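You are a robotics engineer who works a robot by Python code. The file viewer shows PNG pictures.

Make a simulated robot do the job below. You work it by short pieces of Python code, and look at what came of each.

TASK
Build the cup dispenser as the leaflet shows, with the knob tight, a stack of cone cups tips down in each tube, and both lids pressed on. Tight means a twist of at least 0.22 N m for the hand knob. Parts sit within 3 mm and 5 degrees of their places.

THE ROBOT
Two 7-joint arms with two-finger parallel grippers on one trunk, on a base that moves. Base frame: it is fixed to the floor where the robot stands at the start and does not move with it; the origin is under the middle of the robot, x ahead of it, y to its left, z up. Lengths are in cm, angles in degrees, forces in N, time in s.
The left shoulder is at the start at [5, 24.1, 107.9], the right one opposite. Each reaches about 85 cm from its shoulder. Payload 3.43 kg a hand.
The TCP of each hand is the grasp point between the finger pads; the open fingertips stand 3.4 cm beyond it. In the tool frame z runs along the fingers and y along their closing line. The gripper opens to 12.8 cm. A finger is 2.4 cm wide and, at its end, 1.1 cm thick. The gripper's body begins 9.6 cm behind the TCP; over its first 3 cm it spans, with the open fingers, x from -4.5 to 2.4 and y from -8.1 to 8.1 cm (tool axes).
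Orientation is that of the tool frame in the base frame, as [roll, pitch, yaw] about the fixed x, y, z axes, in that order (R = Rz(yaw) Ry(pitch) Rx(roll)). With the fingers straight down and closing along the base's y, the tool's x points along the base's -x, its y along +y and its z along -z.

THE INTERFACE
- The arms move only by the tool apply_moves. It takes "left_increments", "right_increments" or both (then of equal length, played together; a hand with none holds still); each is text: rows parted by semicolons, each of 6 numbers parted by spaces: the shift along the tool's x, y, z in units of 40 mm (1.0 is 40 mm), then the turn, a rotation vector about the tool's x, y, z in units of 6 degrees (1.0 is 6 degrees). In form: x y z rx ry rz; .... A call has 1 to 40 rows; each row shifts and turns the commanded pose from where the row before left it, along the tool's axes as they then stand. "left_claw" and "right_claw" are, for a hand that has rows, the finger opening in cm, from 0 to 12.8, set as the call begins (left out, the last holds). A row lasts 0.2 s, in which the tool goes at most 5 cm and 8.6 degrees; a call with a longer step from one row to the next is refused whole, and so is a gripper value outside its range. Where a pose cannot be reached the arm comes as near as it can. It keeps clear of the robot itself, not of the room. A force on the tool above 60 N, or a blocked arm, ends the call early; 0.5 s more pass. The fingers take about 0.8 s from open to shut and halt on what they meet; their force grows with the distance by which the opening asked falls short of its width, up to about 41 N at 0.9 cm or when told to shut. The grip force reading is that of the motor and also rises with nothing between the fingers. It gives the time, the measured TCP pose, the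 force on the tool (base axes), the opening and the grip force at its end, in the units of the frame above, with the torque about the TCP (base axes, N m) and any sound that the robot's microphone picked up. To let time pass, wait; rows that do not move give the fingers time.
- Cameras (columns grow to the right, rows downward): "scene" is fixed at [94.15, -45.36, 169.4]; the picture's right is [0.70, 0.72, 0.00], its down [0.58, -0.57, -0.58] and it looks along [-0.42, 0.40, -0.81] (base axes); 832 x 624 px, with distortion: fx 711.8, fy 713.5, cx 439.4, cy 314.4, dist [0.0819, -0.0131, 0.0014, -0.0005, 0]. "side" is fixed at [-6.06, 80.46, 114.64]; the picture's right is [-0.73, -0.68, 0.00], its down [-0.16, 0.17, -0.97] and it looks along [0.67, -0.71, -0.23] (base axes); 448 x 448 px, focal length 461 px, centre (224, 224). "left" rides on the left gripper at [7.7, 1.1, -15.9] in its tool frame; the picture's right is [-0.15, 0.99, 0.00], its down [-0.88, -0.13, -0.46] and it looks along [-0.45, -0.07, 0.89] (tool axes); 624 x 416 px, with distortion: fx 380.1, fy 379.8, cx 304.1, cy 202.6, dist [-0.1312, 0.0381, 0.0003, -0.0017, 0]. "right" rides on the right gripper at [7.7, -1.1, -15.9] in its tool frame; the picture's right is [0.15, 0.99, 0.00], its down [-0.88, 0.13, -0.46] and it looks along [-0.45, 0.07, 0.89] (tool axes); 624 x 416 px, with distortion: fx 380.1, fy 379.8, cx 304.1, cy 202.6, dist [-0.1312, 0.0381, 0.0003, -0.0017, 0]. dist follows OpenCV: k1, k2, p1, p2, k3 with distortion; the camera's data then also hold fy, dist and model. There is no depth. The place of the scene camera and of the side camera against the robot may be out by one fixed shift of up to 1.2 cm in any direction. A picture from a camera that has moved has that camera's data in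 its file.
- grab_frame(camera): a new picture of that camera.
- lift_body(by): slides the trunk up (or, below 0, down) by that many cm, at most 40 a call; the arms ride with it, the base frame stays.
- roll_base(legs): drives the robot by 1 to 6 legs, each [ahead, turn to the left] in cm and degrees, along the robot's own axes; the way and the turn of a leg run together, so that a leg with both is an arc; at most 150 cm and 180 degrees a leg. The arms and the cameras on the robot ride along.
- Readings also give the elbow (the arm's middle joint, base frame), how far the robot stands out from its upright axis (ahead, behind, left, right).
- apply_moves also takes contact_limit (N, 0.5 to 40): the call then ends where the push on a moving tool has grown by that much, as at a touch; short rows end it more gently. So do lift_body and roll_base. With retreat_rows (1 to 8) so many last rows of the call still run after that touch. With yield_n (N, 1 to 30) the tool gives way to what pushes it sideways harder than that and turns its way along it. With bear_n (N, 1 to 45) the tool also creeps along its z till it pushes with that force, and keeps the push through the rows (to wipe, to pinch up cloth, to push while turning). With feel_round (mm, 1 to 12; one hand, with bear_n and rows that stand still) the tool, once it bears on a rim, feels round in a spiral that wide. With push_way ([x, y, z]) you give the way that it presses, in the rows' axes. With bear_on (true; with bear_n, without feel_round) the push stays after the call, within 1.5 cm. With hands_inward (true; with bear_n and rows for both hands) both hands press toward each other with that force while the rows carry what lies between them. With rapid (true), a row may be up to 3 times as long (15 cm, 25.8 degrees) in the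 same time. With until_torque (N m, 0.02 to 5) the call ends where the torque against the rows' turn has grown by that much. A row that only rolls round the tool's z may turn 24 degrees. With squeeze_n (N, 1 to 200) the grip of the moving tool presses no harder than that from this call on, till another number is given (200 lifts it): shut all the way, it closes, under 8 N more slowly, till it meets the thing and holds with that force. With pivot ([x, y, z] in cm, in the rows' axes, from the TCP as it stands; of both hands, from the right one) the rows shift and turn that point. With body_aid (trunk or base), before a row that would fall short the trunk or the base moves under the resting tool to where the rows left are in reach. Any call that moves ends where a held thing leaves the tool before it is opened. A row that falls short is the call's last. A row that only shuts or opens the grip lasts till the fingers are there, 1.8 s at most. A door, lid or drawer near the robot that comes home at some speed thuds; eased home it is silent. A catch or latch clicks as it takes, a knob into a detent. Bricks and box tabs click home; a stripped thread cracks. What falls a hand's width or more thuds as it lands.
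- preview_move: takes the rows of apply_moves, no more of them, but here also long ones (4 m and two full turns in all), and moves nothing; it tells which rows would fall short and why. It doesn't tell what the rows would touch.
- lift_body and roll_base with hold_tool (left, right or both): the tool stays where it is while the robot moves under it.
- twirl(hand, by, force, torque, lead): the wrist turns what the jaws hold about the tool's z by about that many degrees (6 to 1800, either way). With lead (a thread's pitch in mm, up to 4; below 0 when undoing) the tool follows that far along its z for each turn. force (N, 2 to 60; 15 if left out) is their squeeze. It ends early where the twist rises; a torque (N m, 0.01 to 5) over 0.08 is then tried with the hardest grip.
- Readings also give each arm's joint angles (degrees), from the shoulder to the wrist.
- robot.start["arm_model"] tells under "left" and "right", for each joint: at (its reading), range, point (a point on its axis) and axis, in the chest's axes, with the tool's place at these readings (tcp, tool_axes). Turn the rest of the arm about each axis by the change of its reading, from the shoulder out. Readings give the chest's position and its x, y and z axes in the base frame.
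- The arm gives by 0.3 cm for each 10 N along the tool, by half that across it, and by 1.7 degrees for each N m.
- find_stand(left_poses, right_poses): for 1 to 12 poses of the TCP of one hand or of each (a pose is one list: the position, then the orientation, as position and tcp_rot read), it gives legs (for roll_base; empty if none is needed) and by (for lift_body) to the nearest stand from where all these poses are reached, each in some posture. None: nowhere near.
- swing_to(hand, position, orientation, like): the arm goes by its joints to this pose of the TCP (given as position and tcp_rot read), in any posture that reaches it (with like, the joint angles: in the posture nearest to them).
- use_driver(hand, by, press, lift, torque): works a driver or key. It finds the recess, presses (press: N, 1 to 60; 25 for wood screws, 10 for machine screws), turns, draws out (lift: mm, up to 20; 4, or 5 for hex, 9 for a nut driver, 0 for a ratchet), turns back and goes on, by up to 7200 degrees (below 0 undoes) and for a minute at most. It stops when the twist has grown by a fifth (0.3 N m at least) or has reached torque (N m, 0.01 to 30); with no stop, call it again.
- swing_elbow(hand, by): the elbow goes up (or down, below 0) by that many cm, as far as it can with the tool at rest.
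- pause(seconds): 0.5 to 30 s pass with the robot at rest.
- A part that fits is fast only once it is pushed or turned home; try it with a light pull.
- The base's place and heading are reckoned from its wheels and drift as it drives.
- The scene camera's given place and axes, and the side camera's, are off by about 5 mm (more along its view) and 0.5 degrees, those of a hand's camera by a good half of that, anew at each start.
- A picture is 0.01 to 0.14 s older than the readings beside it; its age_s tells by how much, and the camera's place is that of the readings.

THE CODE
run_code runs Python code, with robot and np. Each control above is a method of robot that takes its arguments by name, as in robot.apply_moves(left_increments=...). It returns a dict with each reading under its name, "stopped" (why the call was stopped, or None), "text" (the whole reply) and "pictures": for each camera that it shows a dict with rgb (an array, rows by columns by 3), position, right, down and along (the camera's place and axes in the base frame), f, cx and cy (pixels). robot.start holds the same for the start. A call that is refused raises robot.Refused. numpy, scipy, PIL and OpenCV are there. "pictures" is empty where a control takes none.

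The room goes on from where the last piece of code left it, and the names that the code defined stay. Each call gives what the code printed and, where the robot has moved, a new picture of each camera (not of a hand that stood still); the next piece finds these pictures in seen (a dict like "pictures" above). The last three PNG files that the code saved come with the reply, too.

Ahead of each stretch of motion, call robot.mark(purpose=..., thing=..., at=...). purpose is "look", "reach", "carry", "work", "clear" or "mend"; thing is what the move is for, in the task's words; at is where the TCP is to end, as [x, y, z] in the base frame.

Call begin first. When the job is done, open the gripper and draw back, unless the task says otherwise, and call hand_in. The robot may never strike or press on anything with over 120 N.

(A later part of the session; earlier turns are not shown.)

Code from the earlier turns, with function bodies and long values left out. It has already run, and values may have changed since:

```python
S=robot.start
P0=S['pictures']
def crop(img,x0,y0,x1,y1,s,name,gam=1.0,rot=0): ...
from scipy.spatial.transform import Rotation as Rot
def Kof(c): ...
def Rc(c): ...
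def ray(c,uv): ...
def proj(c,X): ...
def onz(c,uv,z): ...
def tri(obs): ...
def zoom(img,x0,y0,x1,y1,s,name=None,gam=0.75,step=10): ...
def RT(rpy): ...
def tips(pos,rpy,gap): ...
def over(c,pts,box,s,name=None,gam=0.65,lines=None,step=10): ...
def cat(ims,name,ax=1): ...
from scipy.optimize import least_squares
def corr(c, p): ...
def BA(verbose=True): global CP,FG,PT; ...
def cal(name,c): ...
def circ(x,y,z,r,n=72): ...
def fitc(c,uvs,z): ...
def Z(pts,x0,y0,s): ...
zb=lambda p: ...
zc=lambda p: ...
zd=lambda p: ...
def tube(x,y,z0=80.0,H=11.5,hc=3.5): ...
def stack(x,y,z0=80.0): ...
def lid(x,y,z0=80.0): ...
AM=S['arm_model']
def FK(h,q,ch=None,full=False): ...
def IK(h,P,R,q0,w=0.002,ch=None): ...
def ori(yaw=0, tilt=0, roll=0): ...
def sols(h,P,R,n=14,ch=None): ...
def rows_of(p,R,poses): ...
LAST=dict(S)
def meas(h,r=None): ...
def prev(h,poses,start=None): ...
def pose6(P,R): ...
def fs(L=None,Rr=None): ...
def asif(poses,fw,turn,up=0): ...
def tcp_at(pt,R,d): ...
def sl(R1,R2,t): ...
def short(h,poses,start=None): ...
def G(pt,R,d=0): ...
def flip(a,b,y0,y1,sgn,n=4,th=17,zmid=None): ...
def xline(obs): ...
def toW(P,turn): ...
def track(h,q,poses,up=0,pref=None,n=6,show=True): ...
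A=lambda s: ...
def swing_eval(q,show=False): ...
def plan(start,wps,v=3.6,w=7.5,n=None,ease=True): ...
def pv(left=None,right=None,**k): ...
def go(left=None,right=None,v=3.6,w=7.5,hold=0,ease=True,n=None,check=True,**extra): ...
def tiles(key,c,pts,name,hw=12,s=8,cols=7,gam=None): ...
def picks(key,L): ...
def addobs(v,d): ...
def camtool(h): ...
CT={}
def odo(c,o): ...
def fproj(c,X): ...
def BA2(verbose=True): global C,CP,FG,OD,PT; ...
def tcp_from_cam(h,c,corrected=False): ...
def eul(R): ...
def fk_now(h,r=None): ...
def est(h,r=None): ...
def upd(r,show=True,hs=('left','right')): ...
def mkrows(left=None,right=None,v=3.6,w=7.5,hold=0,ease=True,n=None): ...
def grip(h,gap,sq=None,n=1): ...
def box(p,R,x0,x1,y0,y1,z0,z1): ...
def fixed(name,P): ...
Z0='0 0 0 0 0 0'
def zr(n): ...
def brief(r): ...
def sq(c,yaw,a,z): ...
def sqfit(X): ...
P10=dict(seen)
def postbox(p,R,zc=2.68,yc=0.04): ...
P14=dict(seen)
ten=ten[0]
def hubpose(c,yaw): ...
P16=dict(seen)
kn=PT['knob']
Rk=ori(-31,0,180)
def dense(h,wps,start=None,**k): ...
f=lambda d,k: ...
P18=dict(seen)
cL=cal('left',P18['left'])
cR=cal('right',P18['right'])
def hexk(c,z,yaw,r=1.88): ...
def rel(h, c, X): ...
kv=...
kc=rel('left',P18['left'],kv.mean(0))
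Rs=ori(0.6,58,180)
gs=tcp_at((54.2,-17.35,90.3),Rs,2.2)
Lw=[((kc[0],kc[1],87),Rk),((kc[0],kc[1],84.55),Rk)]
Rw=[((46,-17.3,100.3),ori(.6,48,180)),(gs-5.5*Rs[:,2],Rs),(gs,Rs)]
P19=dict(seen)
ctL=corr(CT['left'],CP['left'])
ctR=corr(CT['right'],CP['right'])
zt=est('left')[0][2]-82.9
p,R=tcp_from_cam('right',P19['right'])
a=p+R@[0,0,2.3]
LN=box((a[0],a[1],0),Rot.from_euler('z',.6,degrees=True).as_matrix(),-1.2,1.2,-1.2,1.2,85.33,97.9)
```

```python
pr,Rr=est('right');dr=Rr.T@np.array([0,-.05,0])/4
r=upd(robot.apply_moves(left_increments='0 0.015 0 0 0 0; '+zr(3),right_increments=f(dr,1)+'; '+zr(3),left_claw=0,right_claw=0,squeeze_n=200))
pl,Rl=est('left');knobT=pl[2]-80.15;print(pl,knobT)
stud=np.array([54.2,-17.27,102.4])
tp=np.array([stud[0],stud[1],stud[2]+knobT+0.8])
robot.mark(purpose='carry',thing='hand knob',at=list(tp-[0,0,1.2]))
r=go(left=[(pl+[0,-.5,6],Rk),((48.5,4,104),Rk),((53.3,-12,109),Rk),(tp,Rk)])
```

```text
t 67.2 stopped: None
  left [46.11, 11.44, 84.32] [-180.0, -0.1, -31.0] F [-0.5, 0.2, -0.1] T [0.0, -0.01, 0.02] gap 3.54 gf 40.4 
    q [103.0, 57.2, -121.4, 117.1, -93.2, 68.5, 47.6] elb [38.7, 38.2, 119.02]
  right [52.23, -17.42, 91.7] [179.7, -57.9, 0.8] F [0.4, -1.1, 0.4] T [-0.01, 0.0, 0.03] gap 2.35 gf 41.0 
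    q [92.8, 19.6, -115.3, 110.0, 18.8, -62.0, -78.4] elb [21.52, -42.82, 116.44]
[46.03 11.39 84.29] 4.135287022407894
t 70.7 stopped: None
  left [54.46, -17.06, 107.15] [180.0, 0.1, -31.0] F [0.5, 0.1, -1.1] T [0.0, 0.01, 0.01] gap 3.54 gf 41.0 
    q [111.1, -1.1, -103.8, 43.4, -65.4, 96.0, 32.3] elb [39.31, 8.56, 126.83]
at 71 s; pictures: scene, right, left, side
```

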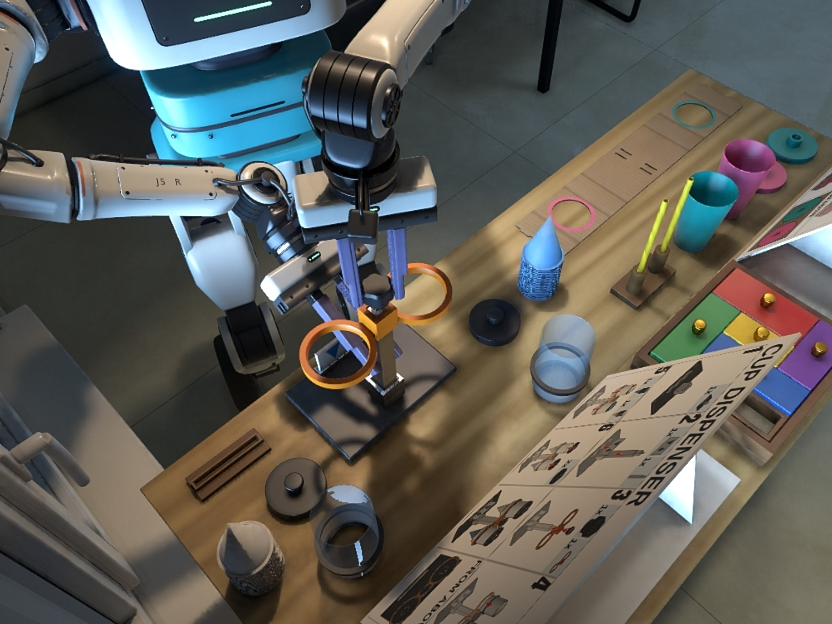

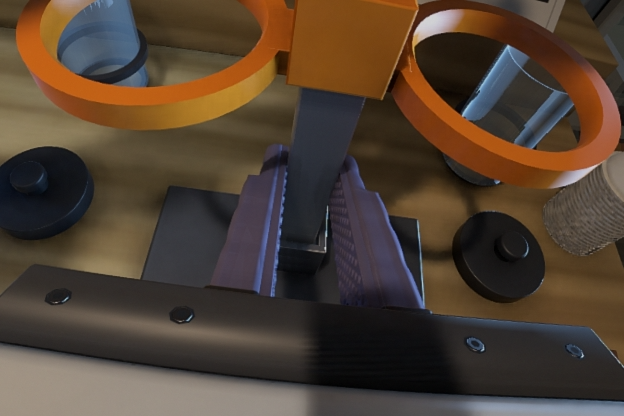

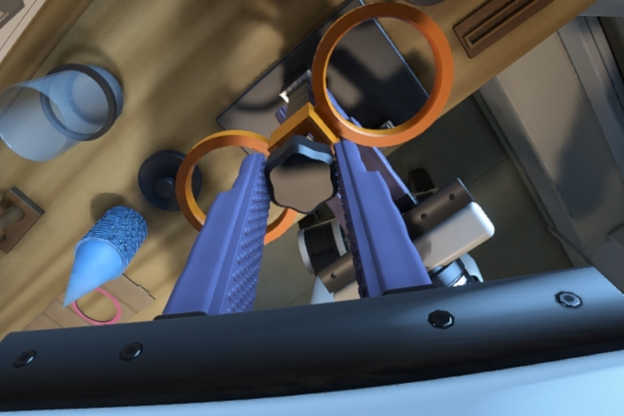

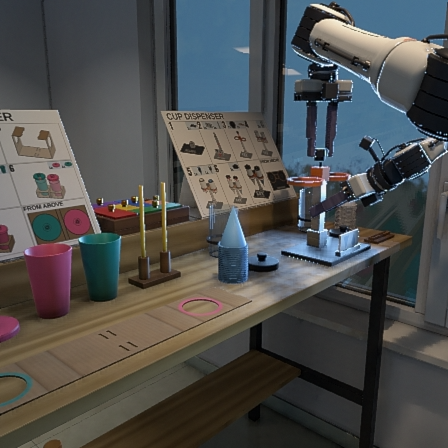

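```python
P20=dict(seen);S20=dict(LAST)
pe,Re=est('left');p,R=tcp_from_cam('left',P20['left']);print(pe,p,eul(R))
cL=cal('left',P20['left'])
def brk(c,yaw=.6):
    u=np.array([-np.sin(np.radians(yaw)),np.cos(np.radians(yaw))])
    return [sq(c,yaw,1.64,101.22),sq(c,yaw,1.64,97.95)]+[circ(*(np.array(c[:2])+s*6.23*u),98.95,r) for s in(1,-1) for r in(3.62,4.44)]
LN=brk(p)+[hexk(p,p[2]-1.38,-31,1.62)]
over(cL,None,(165,0,465,250),5,'a.png',0.6,LN)
LN=brk(stud)[:2]+[hexk(pe,pe[2]-1.38,-31,1.62),circ(pe[0],pe[1],pe[2]-knobT,1.2)]
cat([over(fixed('scene',P20),None,(350,268,405,345),10,None,0.6,LN),zoom(P20['scene']['rgb'],350,268,405,345,10,None,0.5),zoom(P20['side']['rgb'],302,140,342,190,14,None,0.6)],'b.png')
```

```text
[ 54.47 -17.05 107.13] [ 54.45 -16.81 107.22] [179.96   0.09 -31.08]
at 71 s; pictures: a.png, b.png
```

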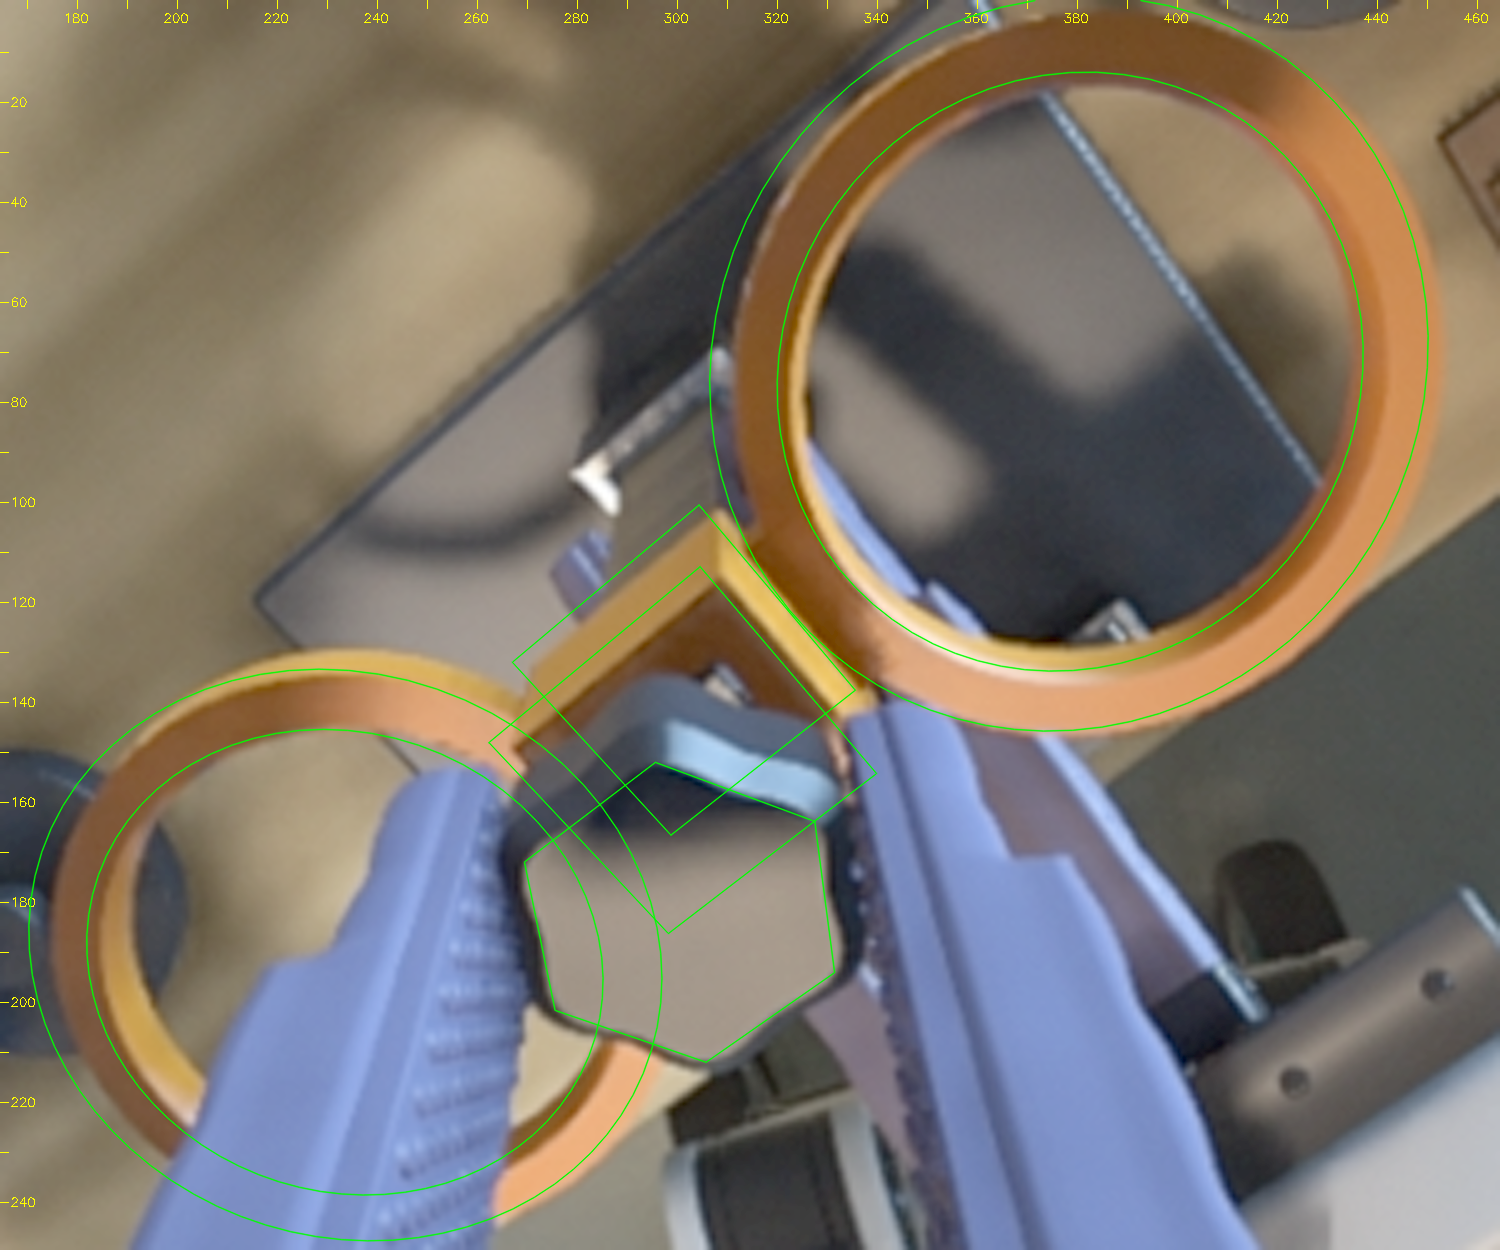

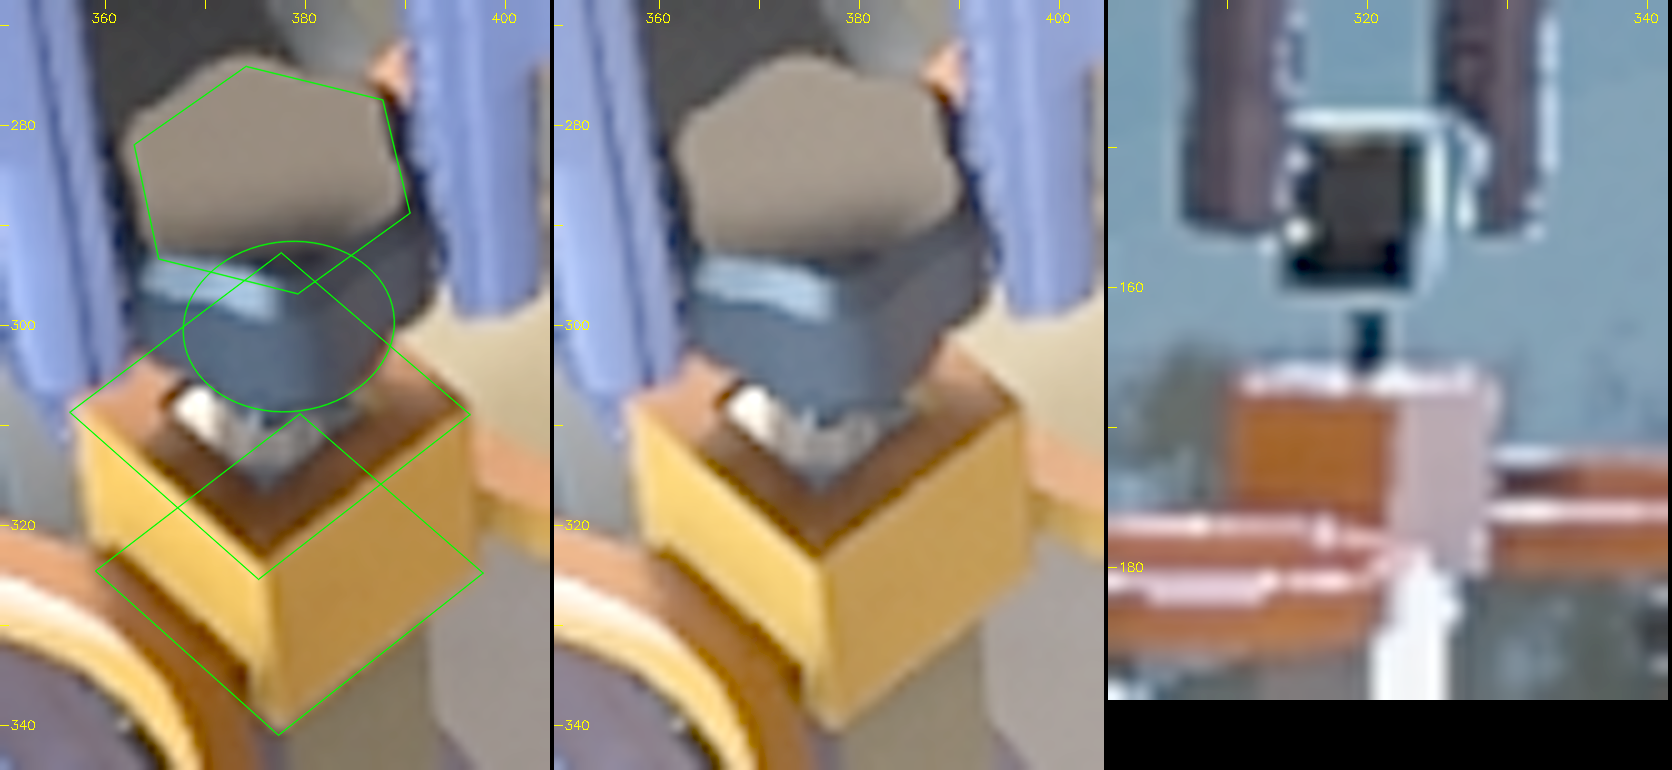

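```python
uv=proj(cL,np.array([p[0],p[1],100.]));d1=onz(cL,uv+[4.15,2.1],100.)-onz(cL,uv,100.)
uv=proj(cL,np.array([p[0],p[1],105.8]));d2=onz(cL,uv+[1.2,0.2],105.8)-onz(cL,uv,105.8)
print(d1,d2,d1-d2)
d=0.65*(d1-d2)+0.35*np.array([-.19,-.23,0]);print(d)
r=go(left=[(pe+d+[0,0,-.15],Rk),(pe+d+[0,0,-1.8],Rk)],v=0.3,ease=False,contact_limit=4)
brief(r);print(est('left')[0],est('left')[0][2]-knobT)
```

```text
[-0.27 -0.11  0.  ] [-0.05 -0.04  0.  ] [-0.23 -0.07  0.  ]
[-0.21 -0.13  0.  ]
t 72.6 stopped: stopped in row 7 (left hand): the force on the tool changed by as much as was asked; the commanded pose now lies on the row's line, as far along as the tool got
  left [54.1, -17.33, 106.16] [179.9, 0.0, -30.9] F [0.6, -0.4, 0.5] T [-0.05, -0.04, -0.04] gap 3.54 gf 41.5 
    q [110.4, -0.5, -103.9, 45.6, -65.8, 94.5, 33.6] elb [39.51, 8.81, 126.52]
['time_s: 72.6', "left joints allow a turn about the tool's z of: [200.0, -140.0]", "stopped in row 7 (left hand): the force on the tool changed by as much as was asked; the commanded pose now lies on the row's line, as far along as the tool got"]
[ 54.15 -17.3  106.11] 101.9708866188945
at 73 s; pictures: scene, left, side
```

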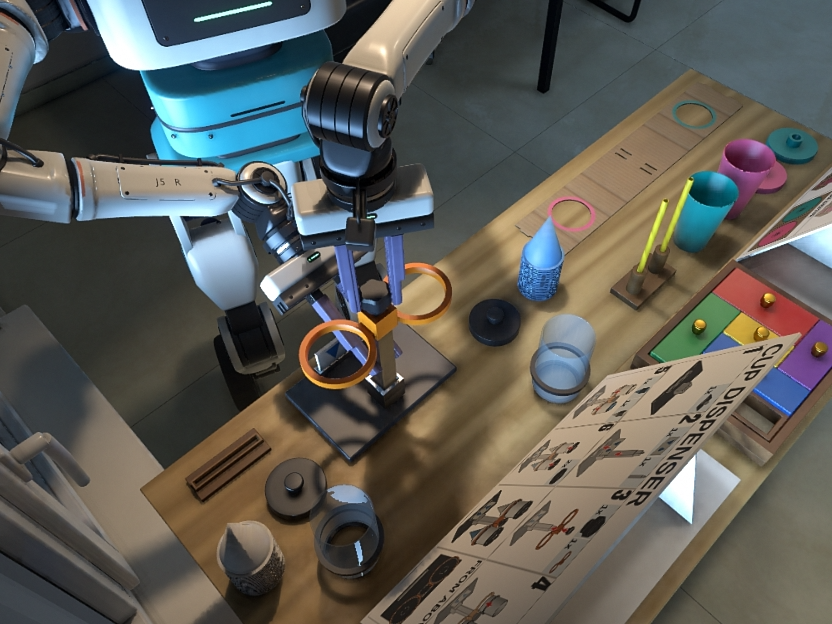

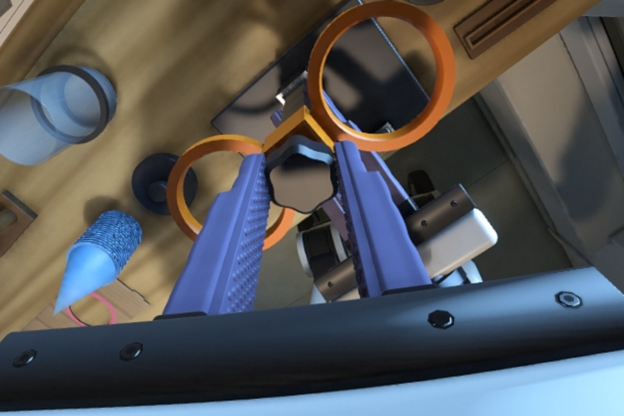

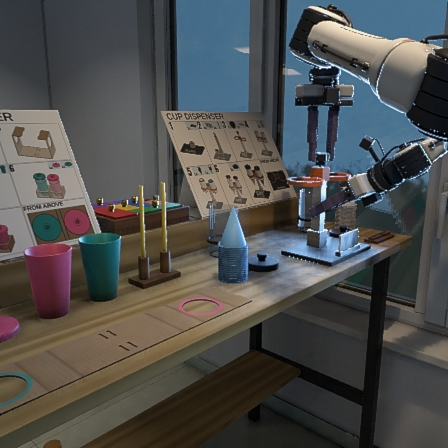

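```python
P21=dict(seen);S21=dict(LAST)
z0=est('left')[0][2]
robot.mark(purpose='work',thing='hand knob',at=[54.15,-17.3,105.4])
r=upd(robot.apply_moves(left_increments='; '.join([Z0]+['0 0 0 0 0 %f'%k for k in[1.5,3,3,3,3,3,3,3,3,3,1.5]]),bear_n=4,until_torque=0.15));brief(r)
print(est('left')[0],est('left')[0][2]-z0)
```

```text
t 75.6 stopped: None
  left [54.11, -17.34, 106.03] [-179.9, 0.4, 148.7] F [0.6, -0.7, 2.5] T [-0.06, -0.04, 0.0] gap 3.54 gf 41.4 
    q [105.3, 0.7, -91.5, 46.6, -78.0, 99.1, -144.6] elb [40.73, 9.12, 124.23]
  right [52.19, -17.42, 91.7] [179.5, -58.1, 0.8] F [0.2, -0.1, 0.6] T [-0.03, -0.03, 0.0] gap 2.35 gf 41.4 
    q [92.3, 19.6, -115.5, 109.9, 18.1, -62.1, -78.0] elb [21.69, -42.58, 116.64]
['time_s: 75.6', "left joints allow a turn about the tool's z of: [20.0, -320.0]"]
[ 54.13 -17.28 106.01] -0.099020070213939
at 76 s; pictures: scene, left, side
```

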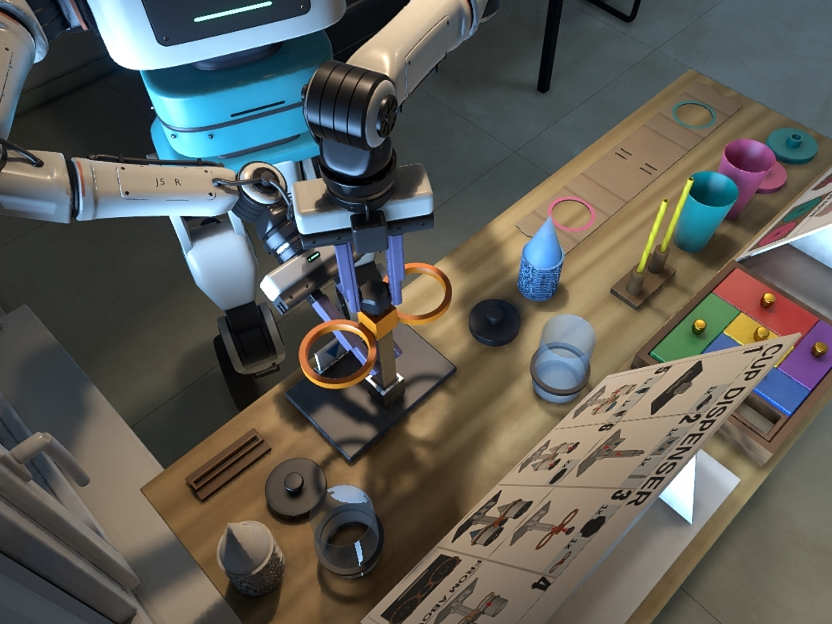

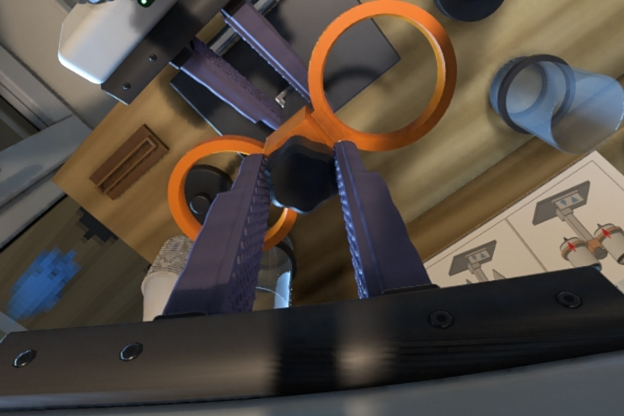

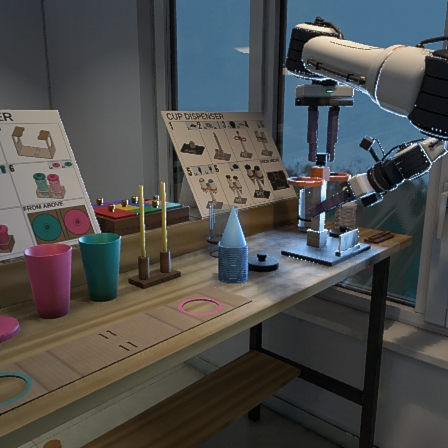

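```python
P22=dict(seen);S22=dict(LAST)
r=upd(robot.twirl(hand='left',by=1800,force=20,torque=0.3,lead=1.5));brief(r)
print(est('left')[0])
```

```text
t 135.3 stopped: None
  left [54.07, -17.25, 105.79] [-179.9, 0.2, 148.7] F [-0.7, -0.4, -0.4] T [0.0, 0.02, 0.01] gap 5.5 gf 0.1 
    q [102.1, 0.7, -84.5, 46.7, -84.9, 102.1, -144.1] elb [41.12, 9.18, 122.65]
  right [52.17, -17.5, 91.58] [179.7, -57.9, 0.7] F [0.5, -0.3, -0.2] T [0.01, -0.03, -0.05] gap 2.35 gf 41.2 
    q [92.4, 19.6, -115.5, 109.8, 18.3, -61.9, -78.1] elb [21.69, -42.58, 116.64]
['time_s: 135.3', 'left_mean force: [0.19, -0.47, -0.07]', 'right_mean force: [0.05, -0.39, -0.01]', 'fingers rolled: 900.0', 'strokes: 6']
[ 54.13 -17.2  105.76]
at 135 s; pictures: scene, left, side
```

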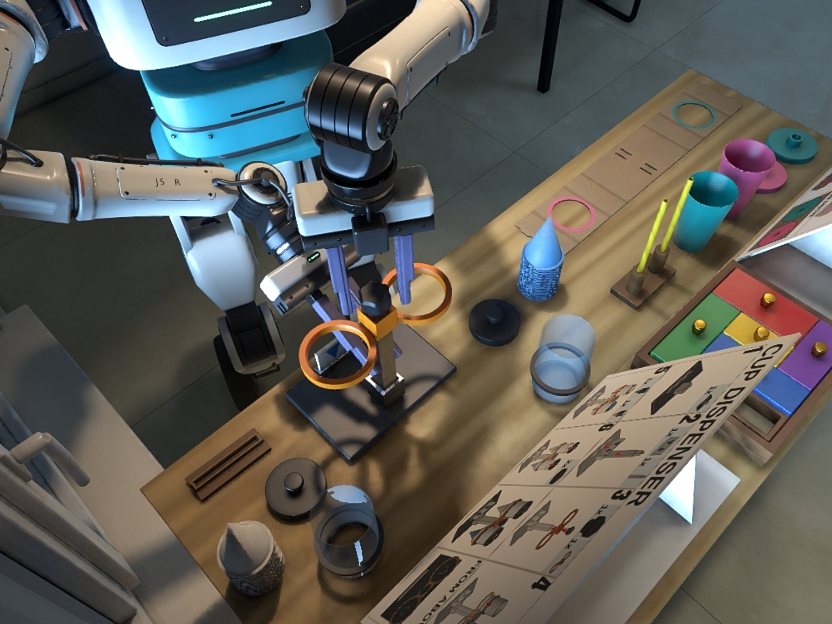

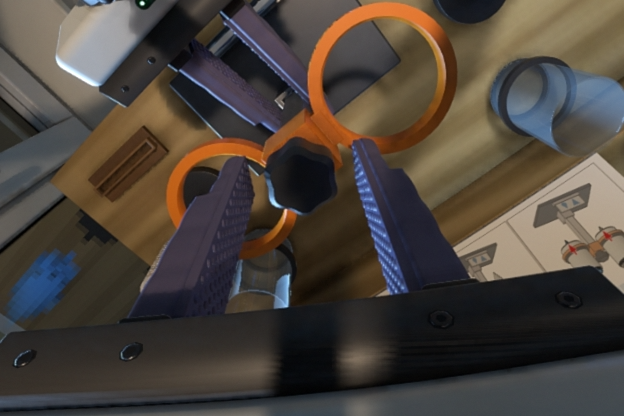

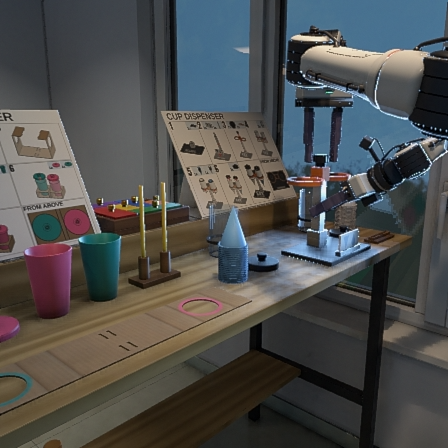

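```python
P23=dict(seen);S23=dict(LAST)
print(r['text'][-400:]);print({k:v for k,v in r.items() if k not in S and k!='text'})
cat([zoom(P[ 'side']['rgb'],305,145,337,185,14,None,0.6) for P in(P21,P22,P23)],'a.png')
cat([zoom(P[ 'scene']['rgb'],352,272,402,345,9,None,0.5) for P in(P21,P22,P23)],'b.png')
cat([zoom(P[ 'left']['rgb'],250,100,360,225,6,None,0.45) for P in(P22,P23)],'c.png')
```

```text
t_gripper_force: 41.2
right_joint angles: [92.4, 19.6, -115.5, 109.8, 18.3, -61.9, -78.1]
right_elbow: [21.69, -42.58, 116.64]
trunk travel left (down, up): [-33.3, 6.8]
robot x, y, heading: [0.13, 0.1, -20.2]
stands out: [61.5, 28.0, 29.3, 39.2]
chest position: [0.08, 0.07, 116.07]
chest axes: [[0.9396, -0.3423, -0.0001], [0.3423, 0.9396, 0.0], [0.0001, 0.0, 1.0]]
fingers rolled: 900.0
strokes: 6
{'left_mean force': [0.19, -0.47, -0.07], 'right_mean force': [0.05, -0.39, -0.01], 'fingers rolled': 900.0, 'strokes': 6}
at 135 s; pictures: a.png, b.png, c.png
```

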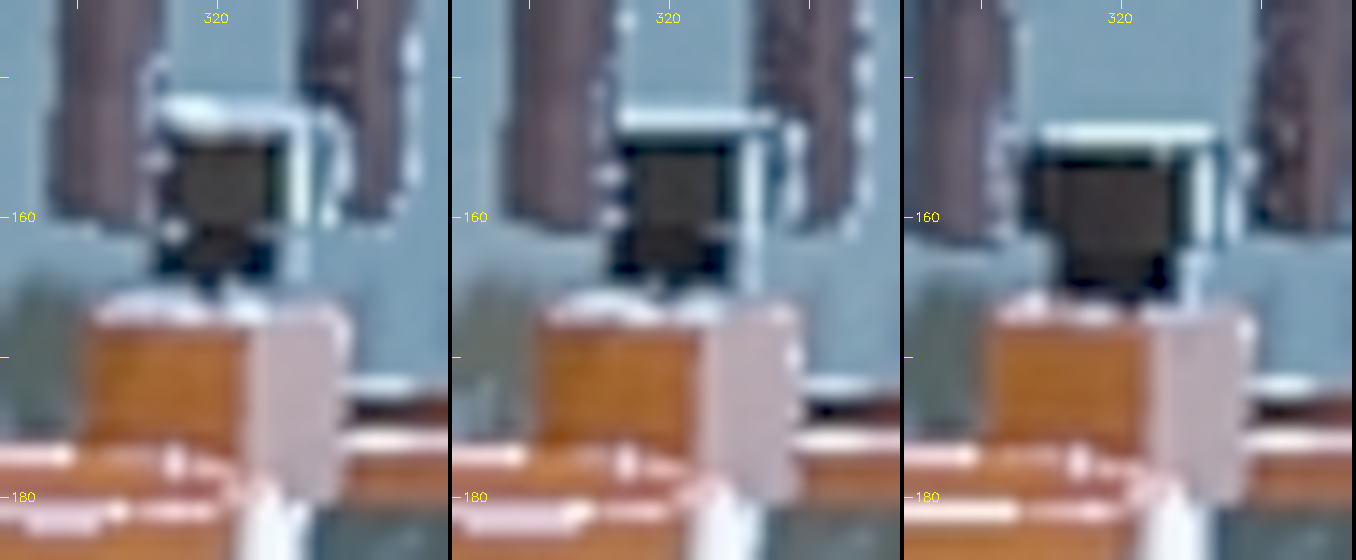

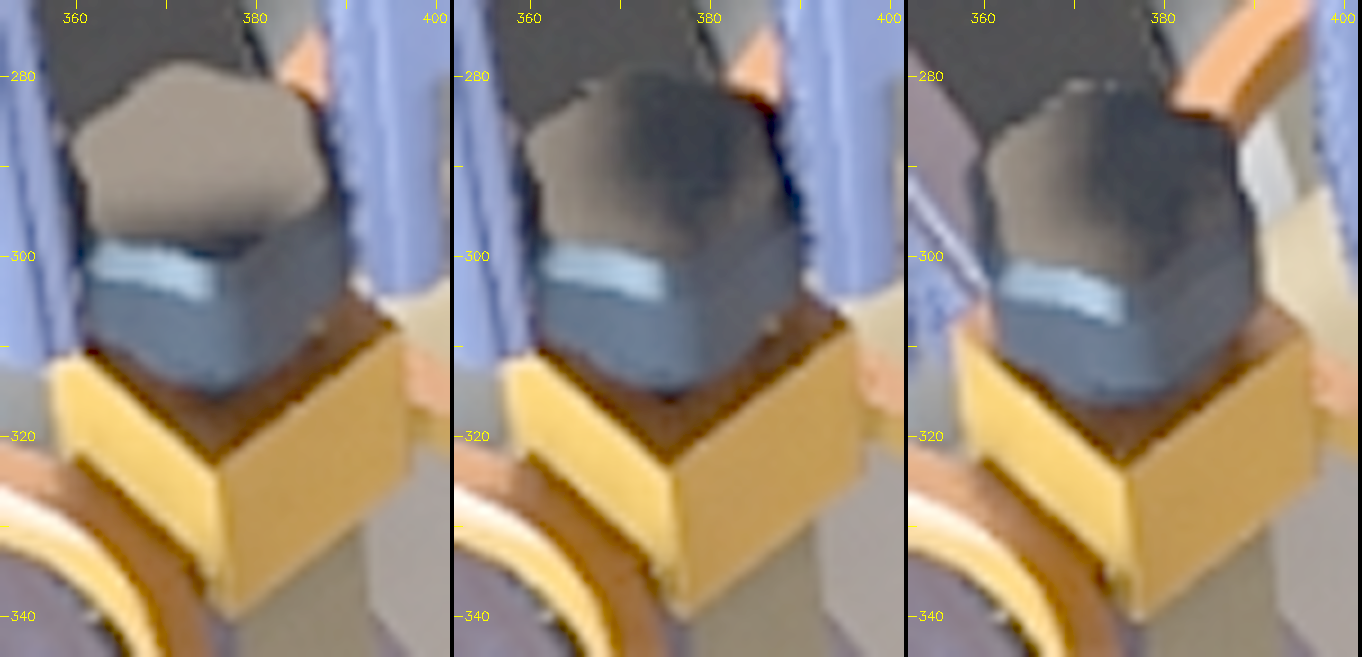

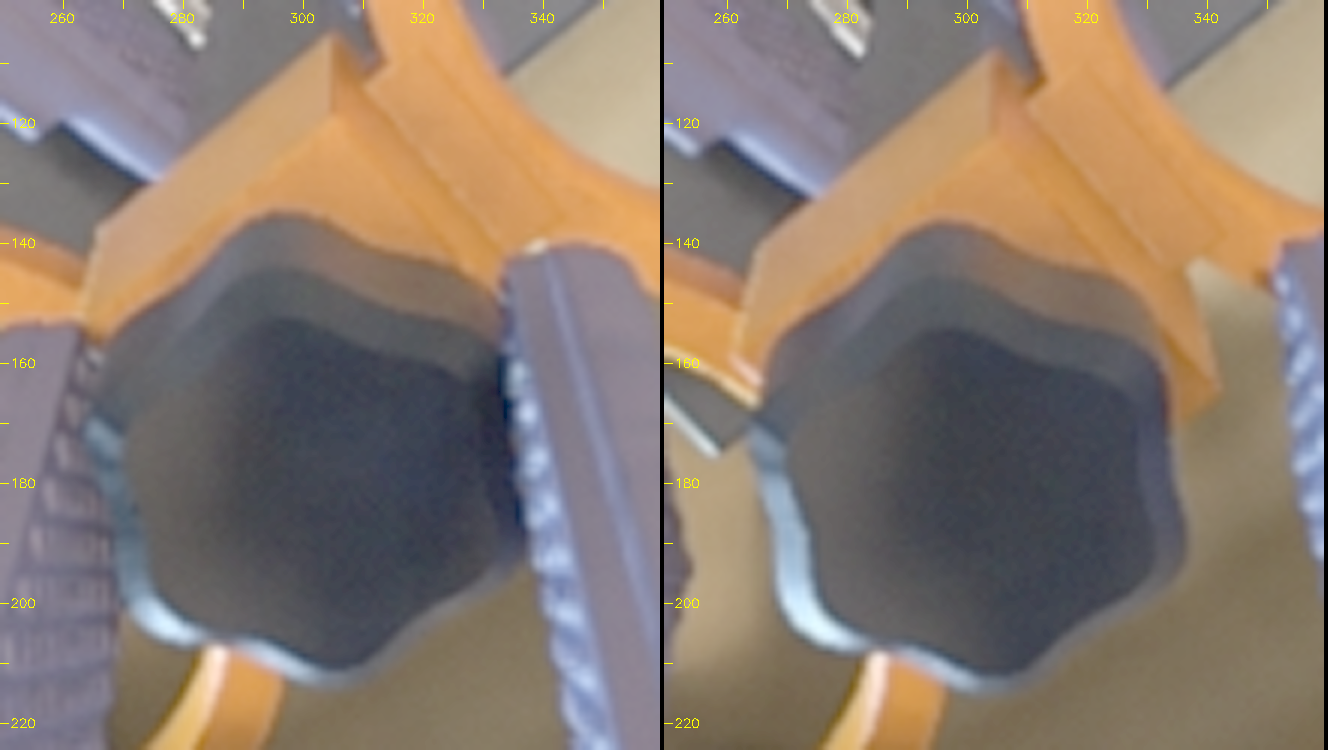

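```python
r=upd(robot.twirl(hand='left',by=1800,force=20,torque=0.3,lead=1.25));brief(r)
print(est('left')[0])
```

```text
t 178.6 stopped: the twist at the wrist rose to the torque asked for
  left [54.14, -17.27, 105.62] [-179.7, 0.4, -56.6] F [0.0, -0.8, -0.6] T [-0.01, -0.01, -0.02] gap 5.5 gf 0.1 
    q [102.9, -0.1, -86.9, 45.3, -83.0, 101.7, 9.8] elb [40.5, 8.79, 123.23]
  right [52.16, -17.5, 91.58] [179.7, -57.9, 0.7] F [0.0, -0.5, 0.9] T [-0.01, -0.06, 0.03] gap 2.35 gf 40.8 
    q [92.4, 19.6, -115.5, 109.8, 18.2, -61.9, -78.1] elb [21.69, -42.58, 116.64]
['time_s: 178.6', 'left_mean force: [0.14, -0.08, 0.03]', 'right_mean force: [0.45, -0.32, 0.14]', 'fingers rolled: 364.0', 'strokes: 5', 'stopped: the twist at the wrist rose to the torque asked for']
[ 54.18 -17.22 105.59]
at 179 s; pictures: scene, left, side
```

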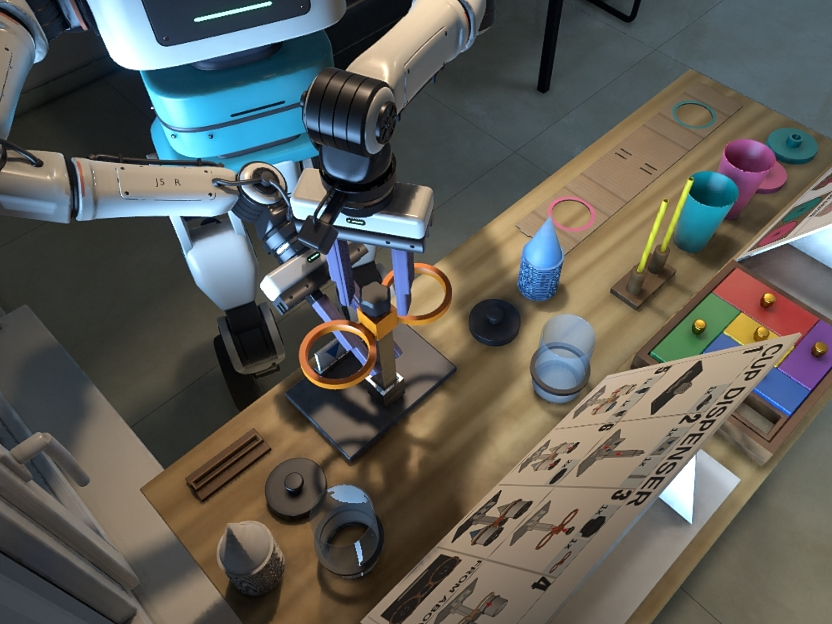

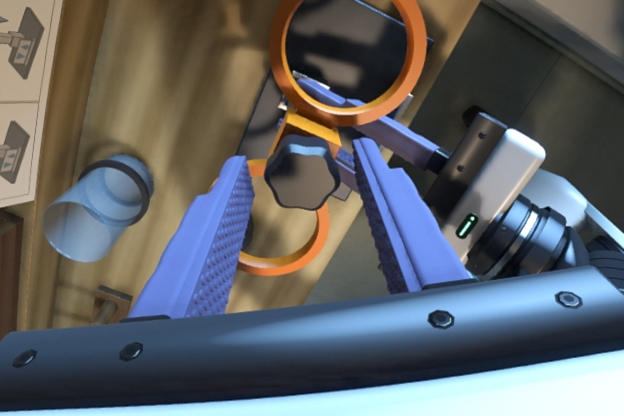

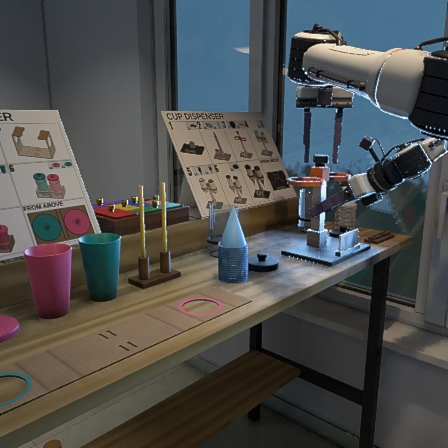

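```python
P24=dict(seen);S24=dict(LAST)
LN=brk(stud)+[circ(stud[0],stud[1],101.22+2.75,1.62),circ(stud[0],stud[1],101.22,1.2)]
cat([zoom(P24['side']['rgb'],305,145,337,185,14,None,0.6),over(fixed('side',P24),None,(305,145,337,185),14,None,0.6,LN),over(fixed('scene',P24),None,(352,272,402,345),9,None,0.5,LN)],'a.png')
def tube(x,y,z0=80.15,H=11.8): return [circ(x,y,z0,3.5),circ(x,y,z0+H,3.5),circ(x,y,z0+3.5,4.15),circ(x,y,z0+3,4.15),circ(x,y,z0+.3,2.85)]
tL=np.array([69.05,1.85]);tR=np.array([66.9,-34.05])
LN=tube(*tL)+tube(*tR)
cat([over(fixed('scene',P0),None,(520,305,605,410),7,None,0.7,LN),over(fixed('scene',P0),None,(300,478,395,585),7,None,0.6,LN)],'b.png')
cat([over(cal('left',P14['left']),None,(45,95,185,255),5,None,0.6,LN),over(cal('left',P14['left']),None,(440,45,570,220),5,None,0.6,LN)],'c.png')
```

```text
at 179 s; pictures: a.png, b.png, c.png
```

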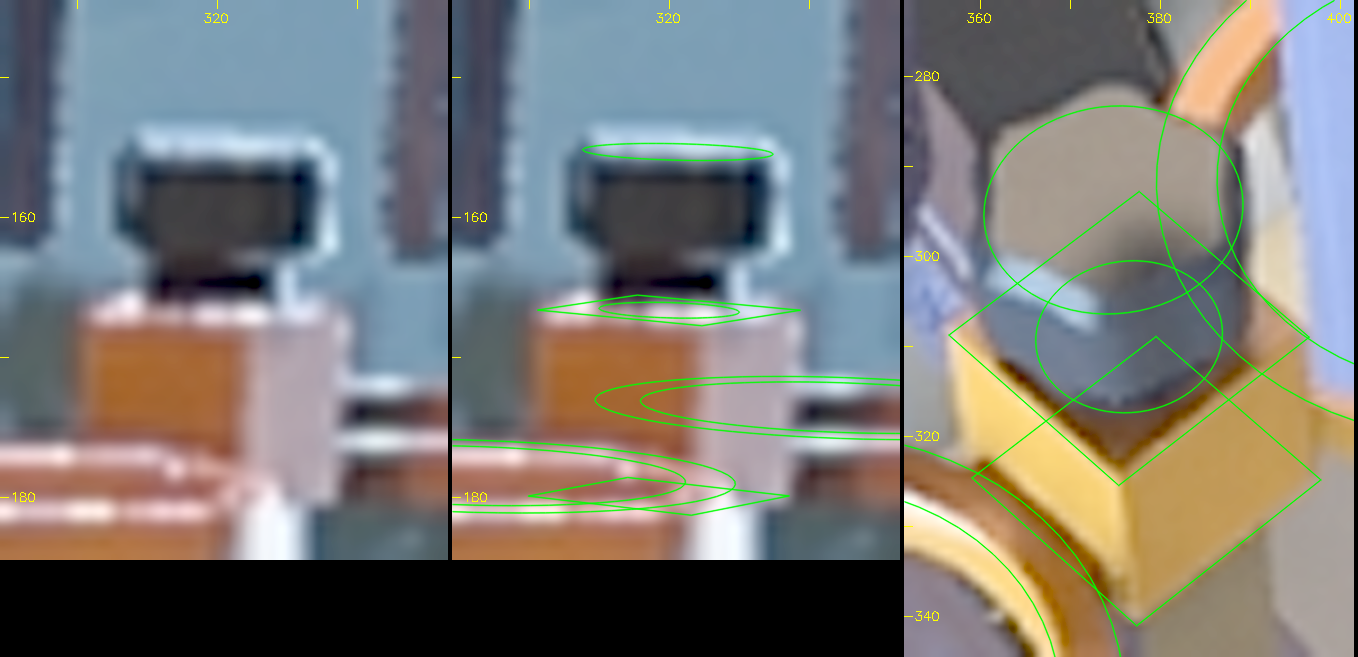

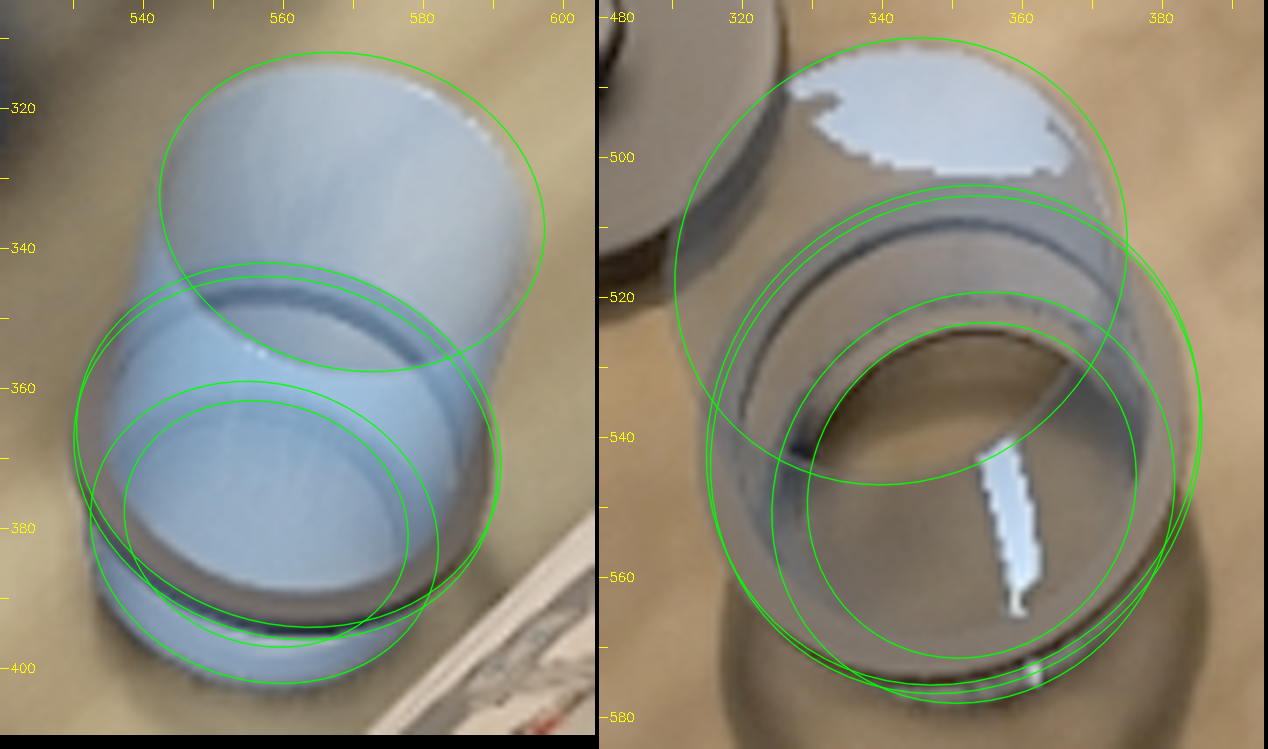

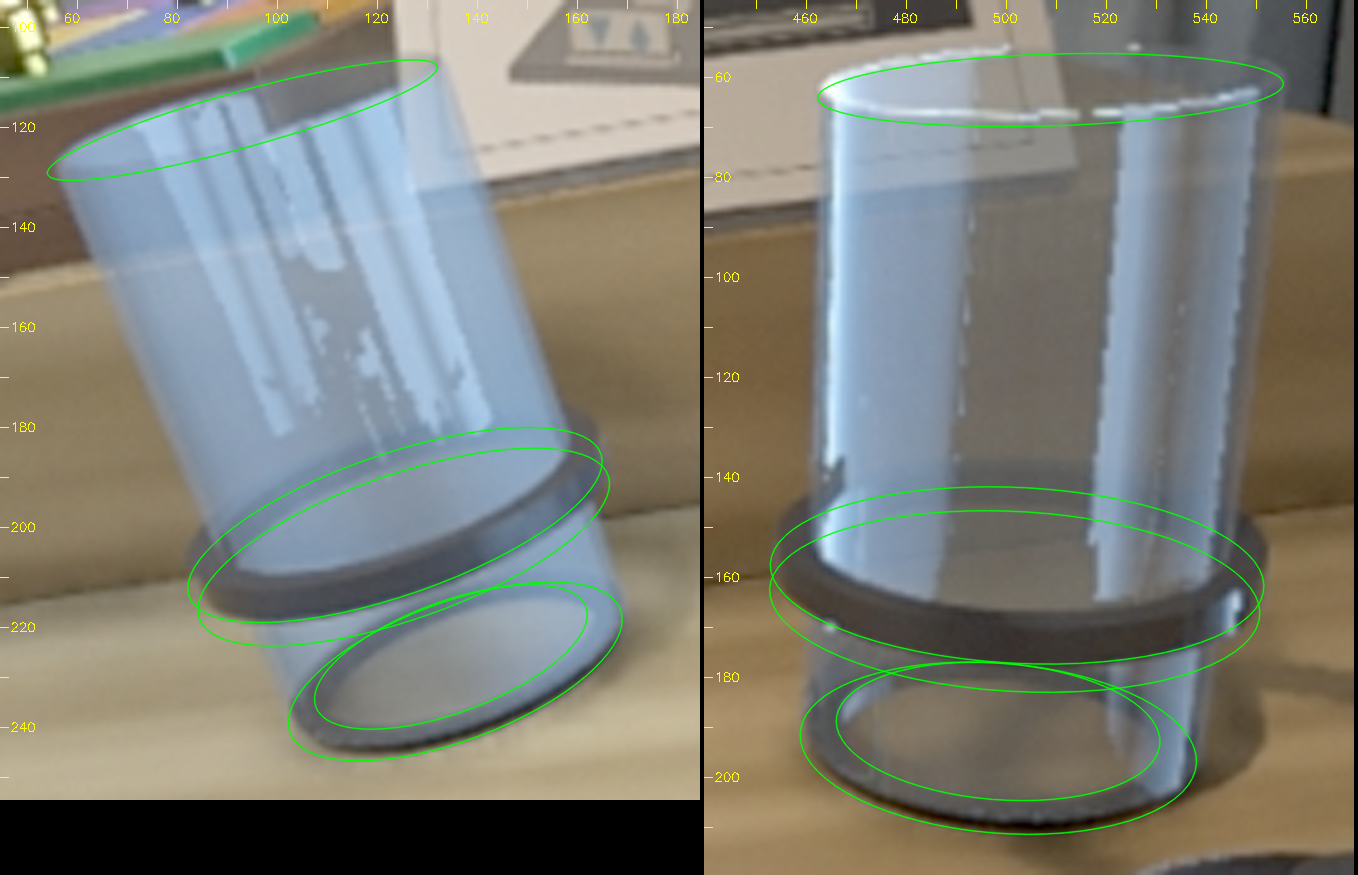

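```python
print('glass y',(onz(cal('right',P10['right']),(523,289),81.5)[1]-34.4)/2,(onz(cal('right',P16['right']),(551,284),81.5)[1]-34.4)/2)
def trackW(h,poses,q=None,st=None,n=3):
    A_=np.array(LAST['chest axes']).T;c0=np.array(LAST['chest position']);rg=np.array(AM[h]['range'])
    q=np.array(LAST[h+'_joint angles']) if q is None else q;out=[]
    for P,R in poses:
        Pp=A_.T@(np.array(P)-c0);Rr=A_.T@R;q0=q.copy()
        def r_(x):
            pp,Rx=FK(h,x,np.zeros(3));m=np.maximum(0,25-np.minimum(x-rg[:,0],rg[:,1]-x))
            return np.r_[(pp-Pp)*5,Rot.from_matrix(Rx@Rr.T).as_rotvec()*150,0.01*(x-q0),0.004*m]
        s=least_squares(r_,np.clip(q0,rg[:,0]+1.1,rg[:,1]-1.1),bounds=(rg[:,0]+1,rg[:,1]-1));q=s.x
        pts=FK(h,q,np.zeros(3),True)[2]@A_.T+c0;out.append((q,pts[3],pts[5],np.linalg.norm(s.fun[:6])/5))
    for i,o in enumerate(out):
        if i%n==0 or i==len(out)-1: print('  ',i,'q',o[0].round(0),'elb',o[1].round(0),'wr',o[2].round(0),'err %.1f'%o[3])
    print('   elbow y range',min(o[1][1] for o in out).round(1),max(o[1][1] for o in out).round(1));return q
tL=np.array([68.95,1.75]);tR=np.array([66.85,-34.1])
RtR=ori(8,32,180);RtL=ori(-25,20,180)
gR=tcp_at((*tR,91.2),RtR,2.3);gL=tcp_at((*tL,91.1),RtL,2.3);print(gR,gL)
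pr,Rr=est('right');pl,Rl=est('left')
cR1=(pr-5.5*Rr[:,2],Rr);cL1=(pl+[0,0,4],Rl)
Rw=[((45.8,-17.8,100.5),ori(1,47,180)),((49.5,-21,108.5),ori(3,35,180)),((59,-31,106),ori(7,32,180)),(gR+[-.5,0,5],RtR)]
Lw=[((59,-8,110),ori(-40,10,180)),(gL+[-1.5,0,9],RtL),(gL+[-.3,0,5],RtL)]
print(dense('right',[cR1]+Rw+[(gR,RtR)]));print(dense('left',[cL1]+Lw+[(gL,RtL)]))
trackW('right',plan(est('right'),[cR1]+Rw+[(gR,RtR)]))
```

```text
glass y -50.654874530662454 -42.98458228446407
[ 65.64 -34.27  93.15] [68.24  2.08 93.26]
17 rows: right: row 14, 15 (row 14: joint 7 at its end ; short by 0.3 cm and 0.0 degrees; another posture of the arm reaches the last pose)
13 rows: every row is in reach
   0 q [  93.   21. -116.  113.   18.  -64.  -78.] elb [ 21. -43. 117.] wr [ 31. -18. 104.] err 0.0
   3 q [ 105.   26. -109.  124.   42.  -67.  -86.] elb [ 19. -45. 123.] wr [ 28. -18. 114.] err 0.0
   6 q [ 114.   27.  -97.  105.   81.  -68. -120.] elb [ 17. -45. 127.] wr [ 35. -21. 127.] err 0.0
   9 q [ 108.   27.  -96.   84.   89.  -66. -146.] elb [ 18. -45. 125.] wr [ 43. -29. 127.] err 0.0
   12 q [ 100.   20.  -95.   58.   92.  -62. -168.] elb [ 21. -42. 121.] wr [ 50. -35. 123.] err 0.0
   15 q [  91.   15.  -97.   50.   90.  -53. -171.] elb [ 23. -41. 116.] wr [ 52. -35. 114.] err 0.9
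   16 q [  90.   15.  -98.   49.   90.  -52. -171.] elb [ 23. -41. 116.] wr [ 52. -35. 113.] err 1.0
   elbow y range -45.3 -40.5
at 179 s; pictures: scene, side
```

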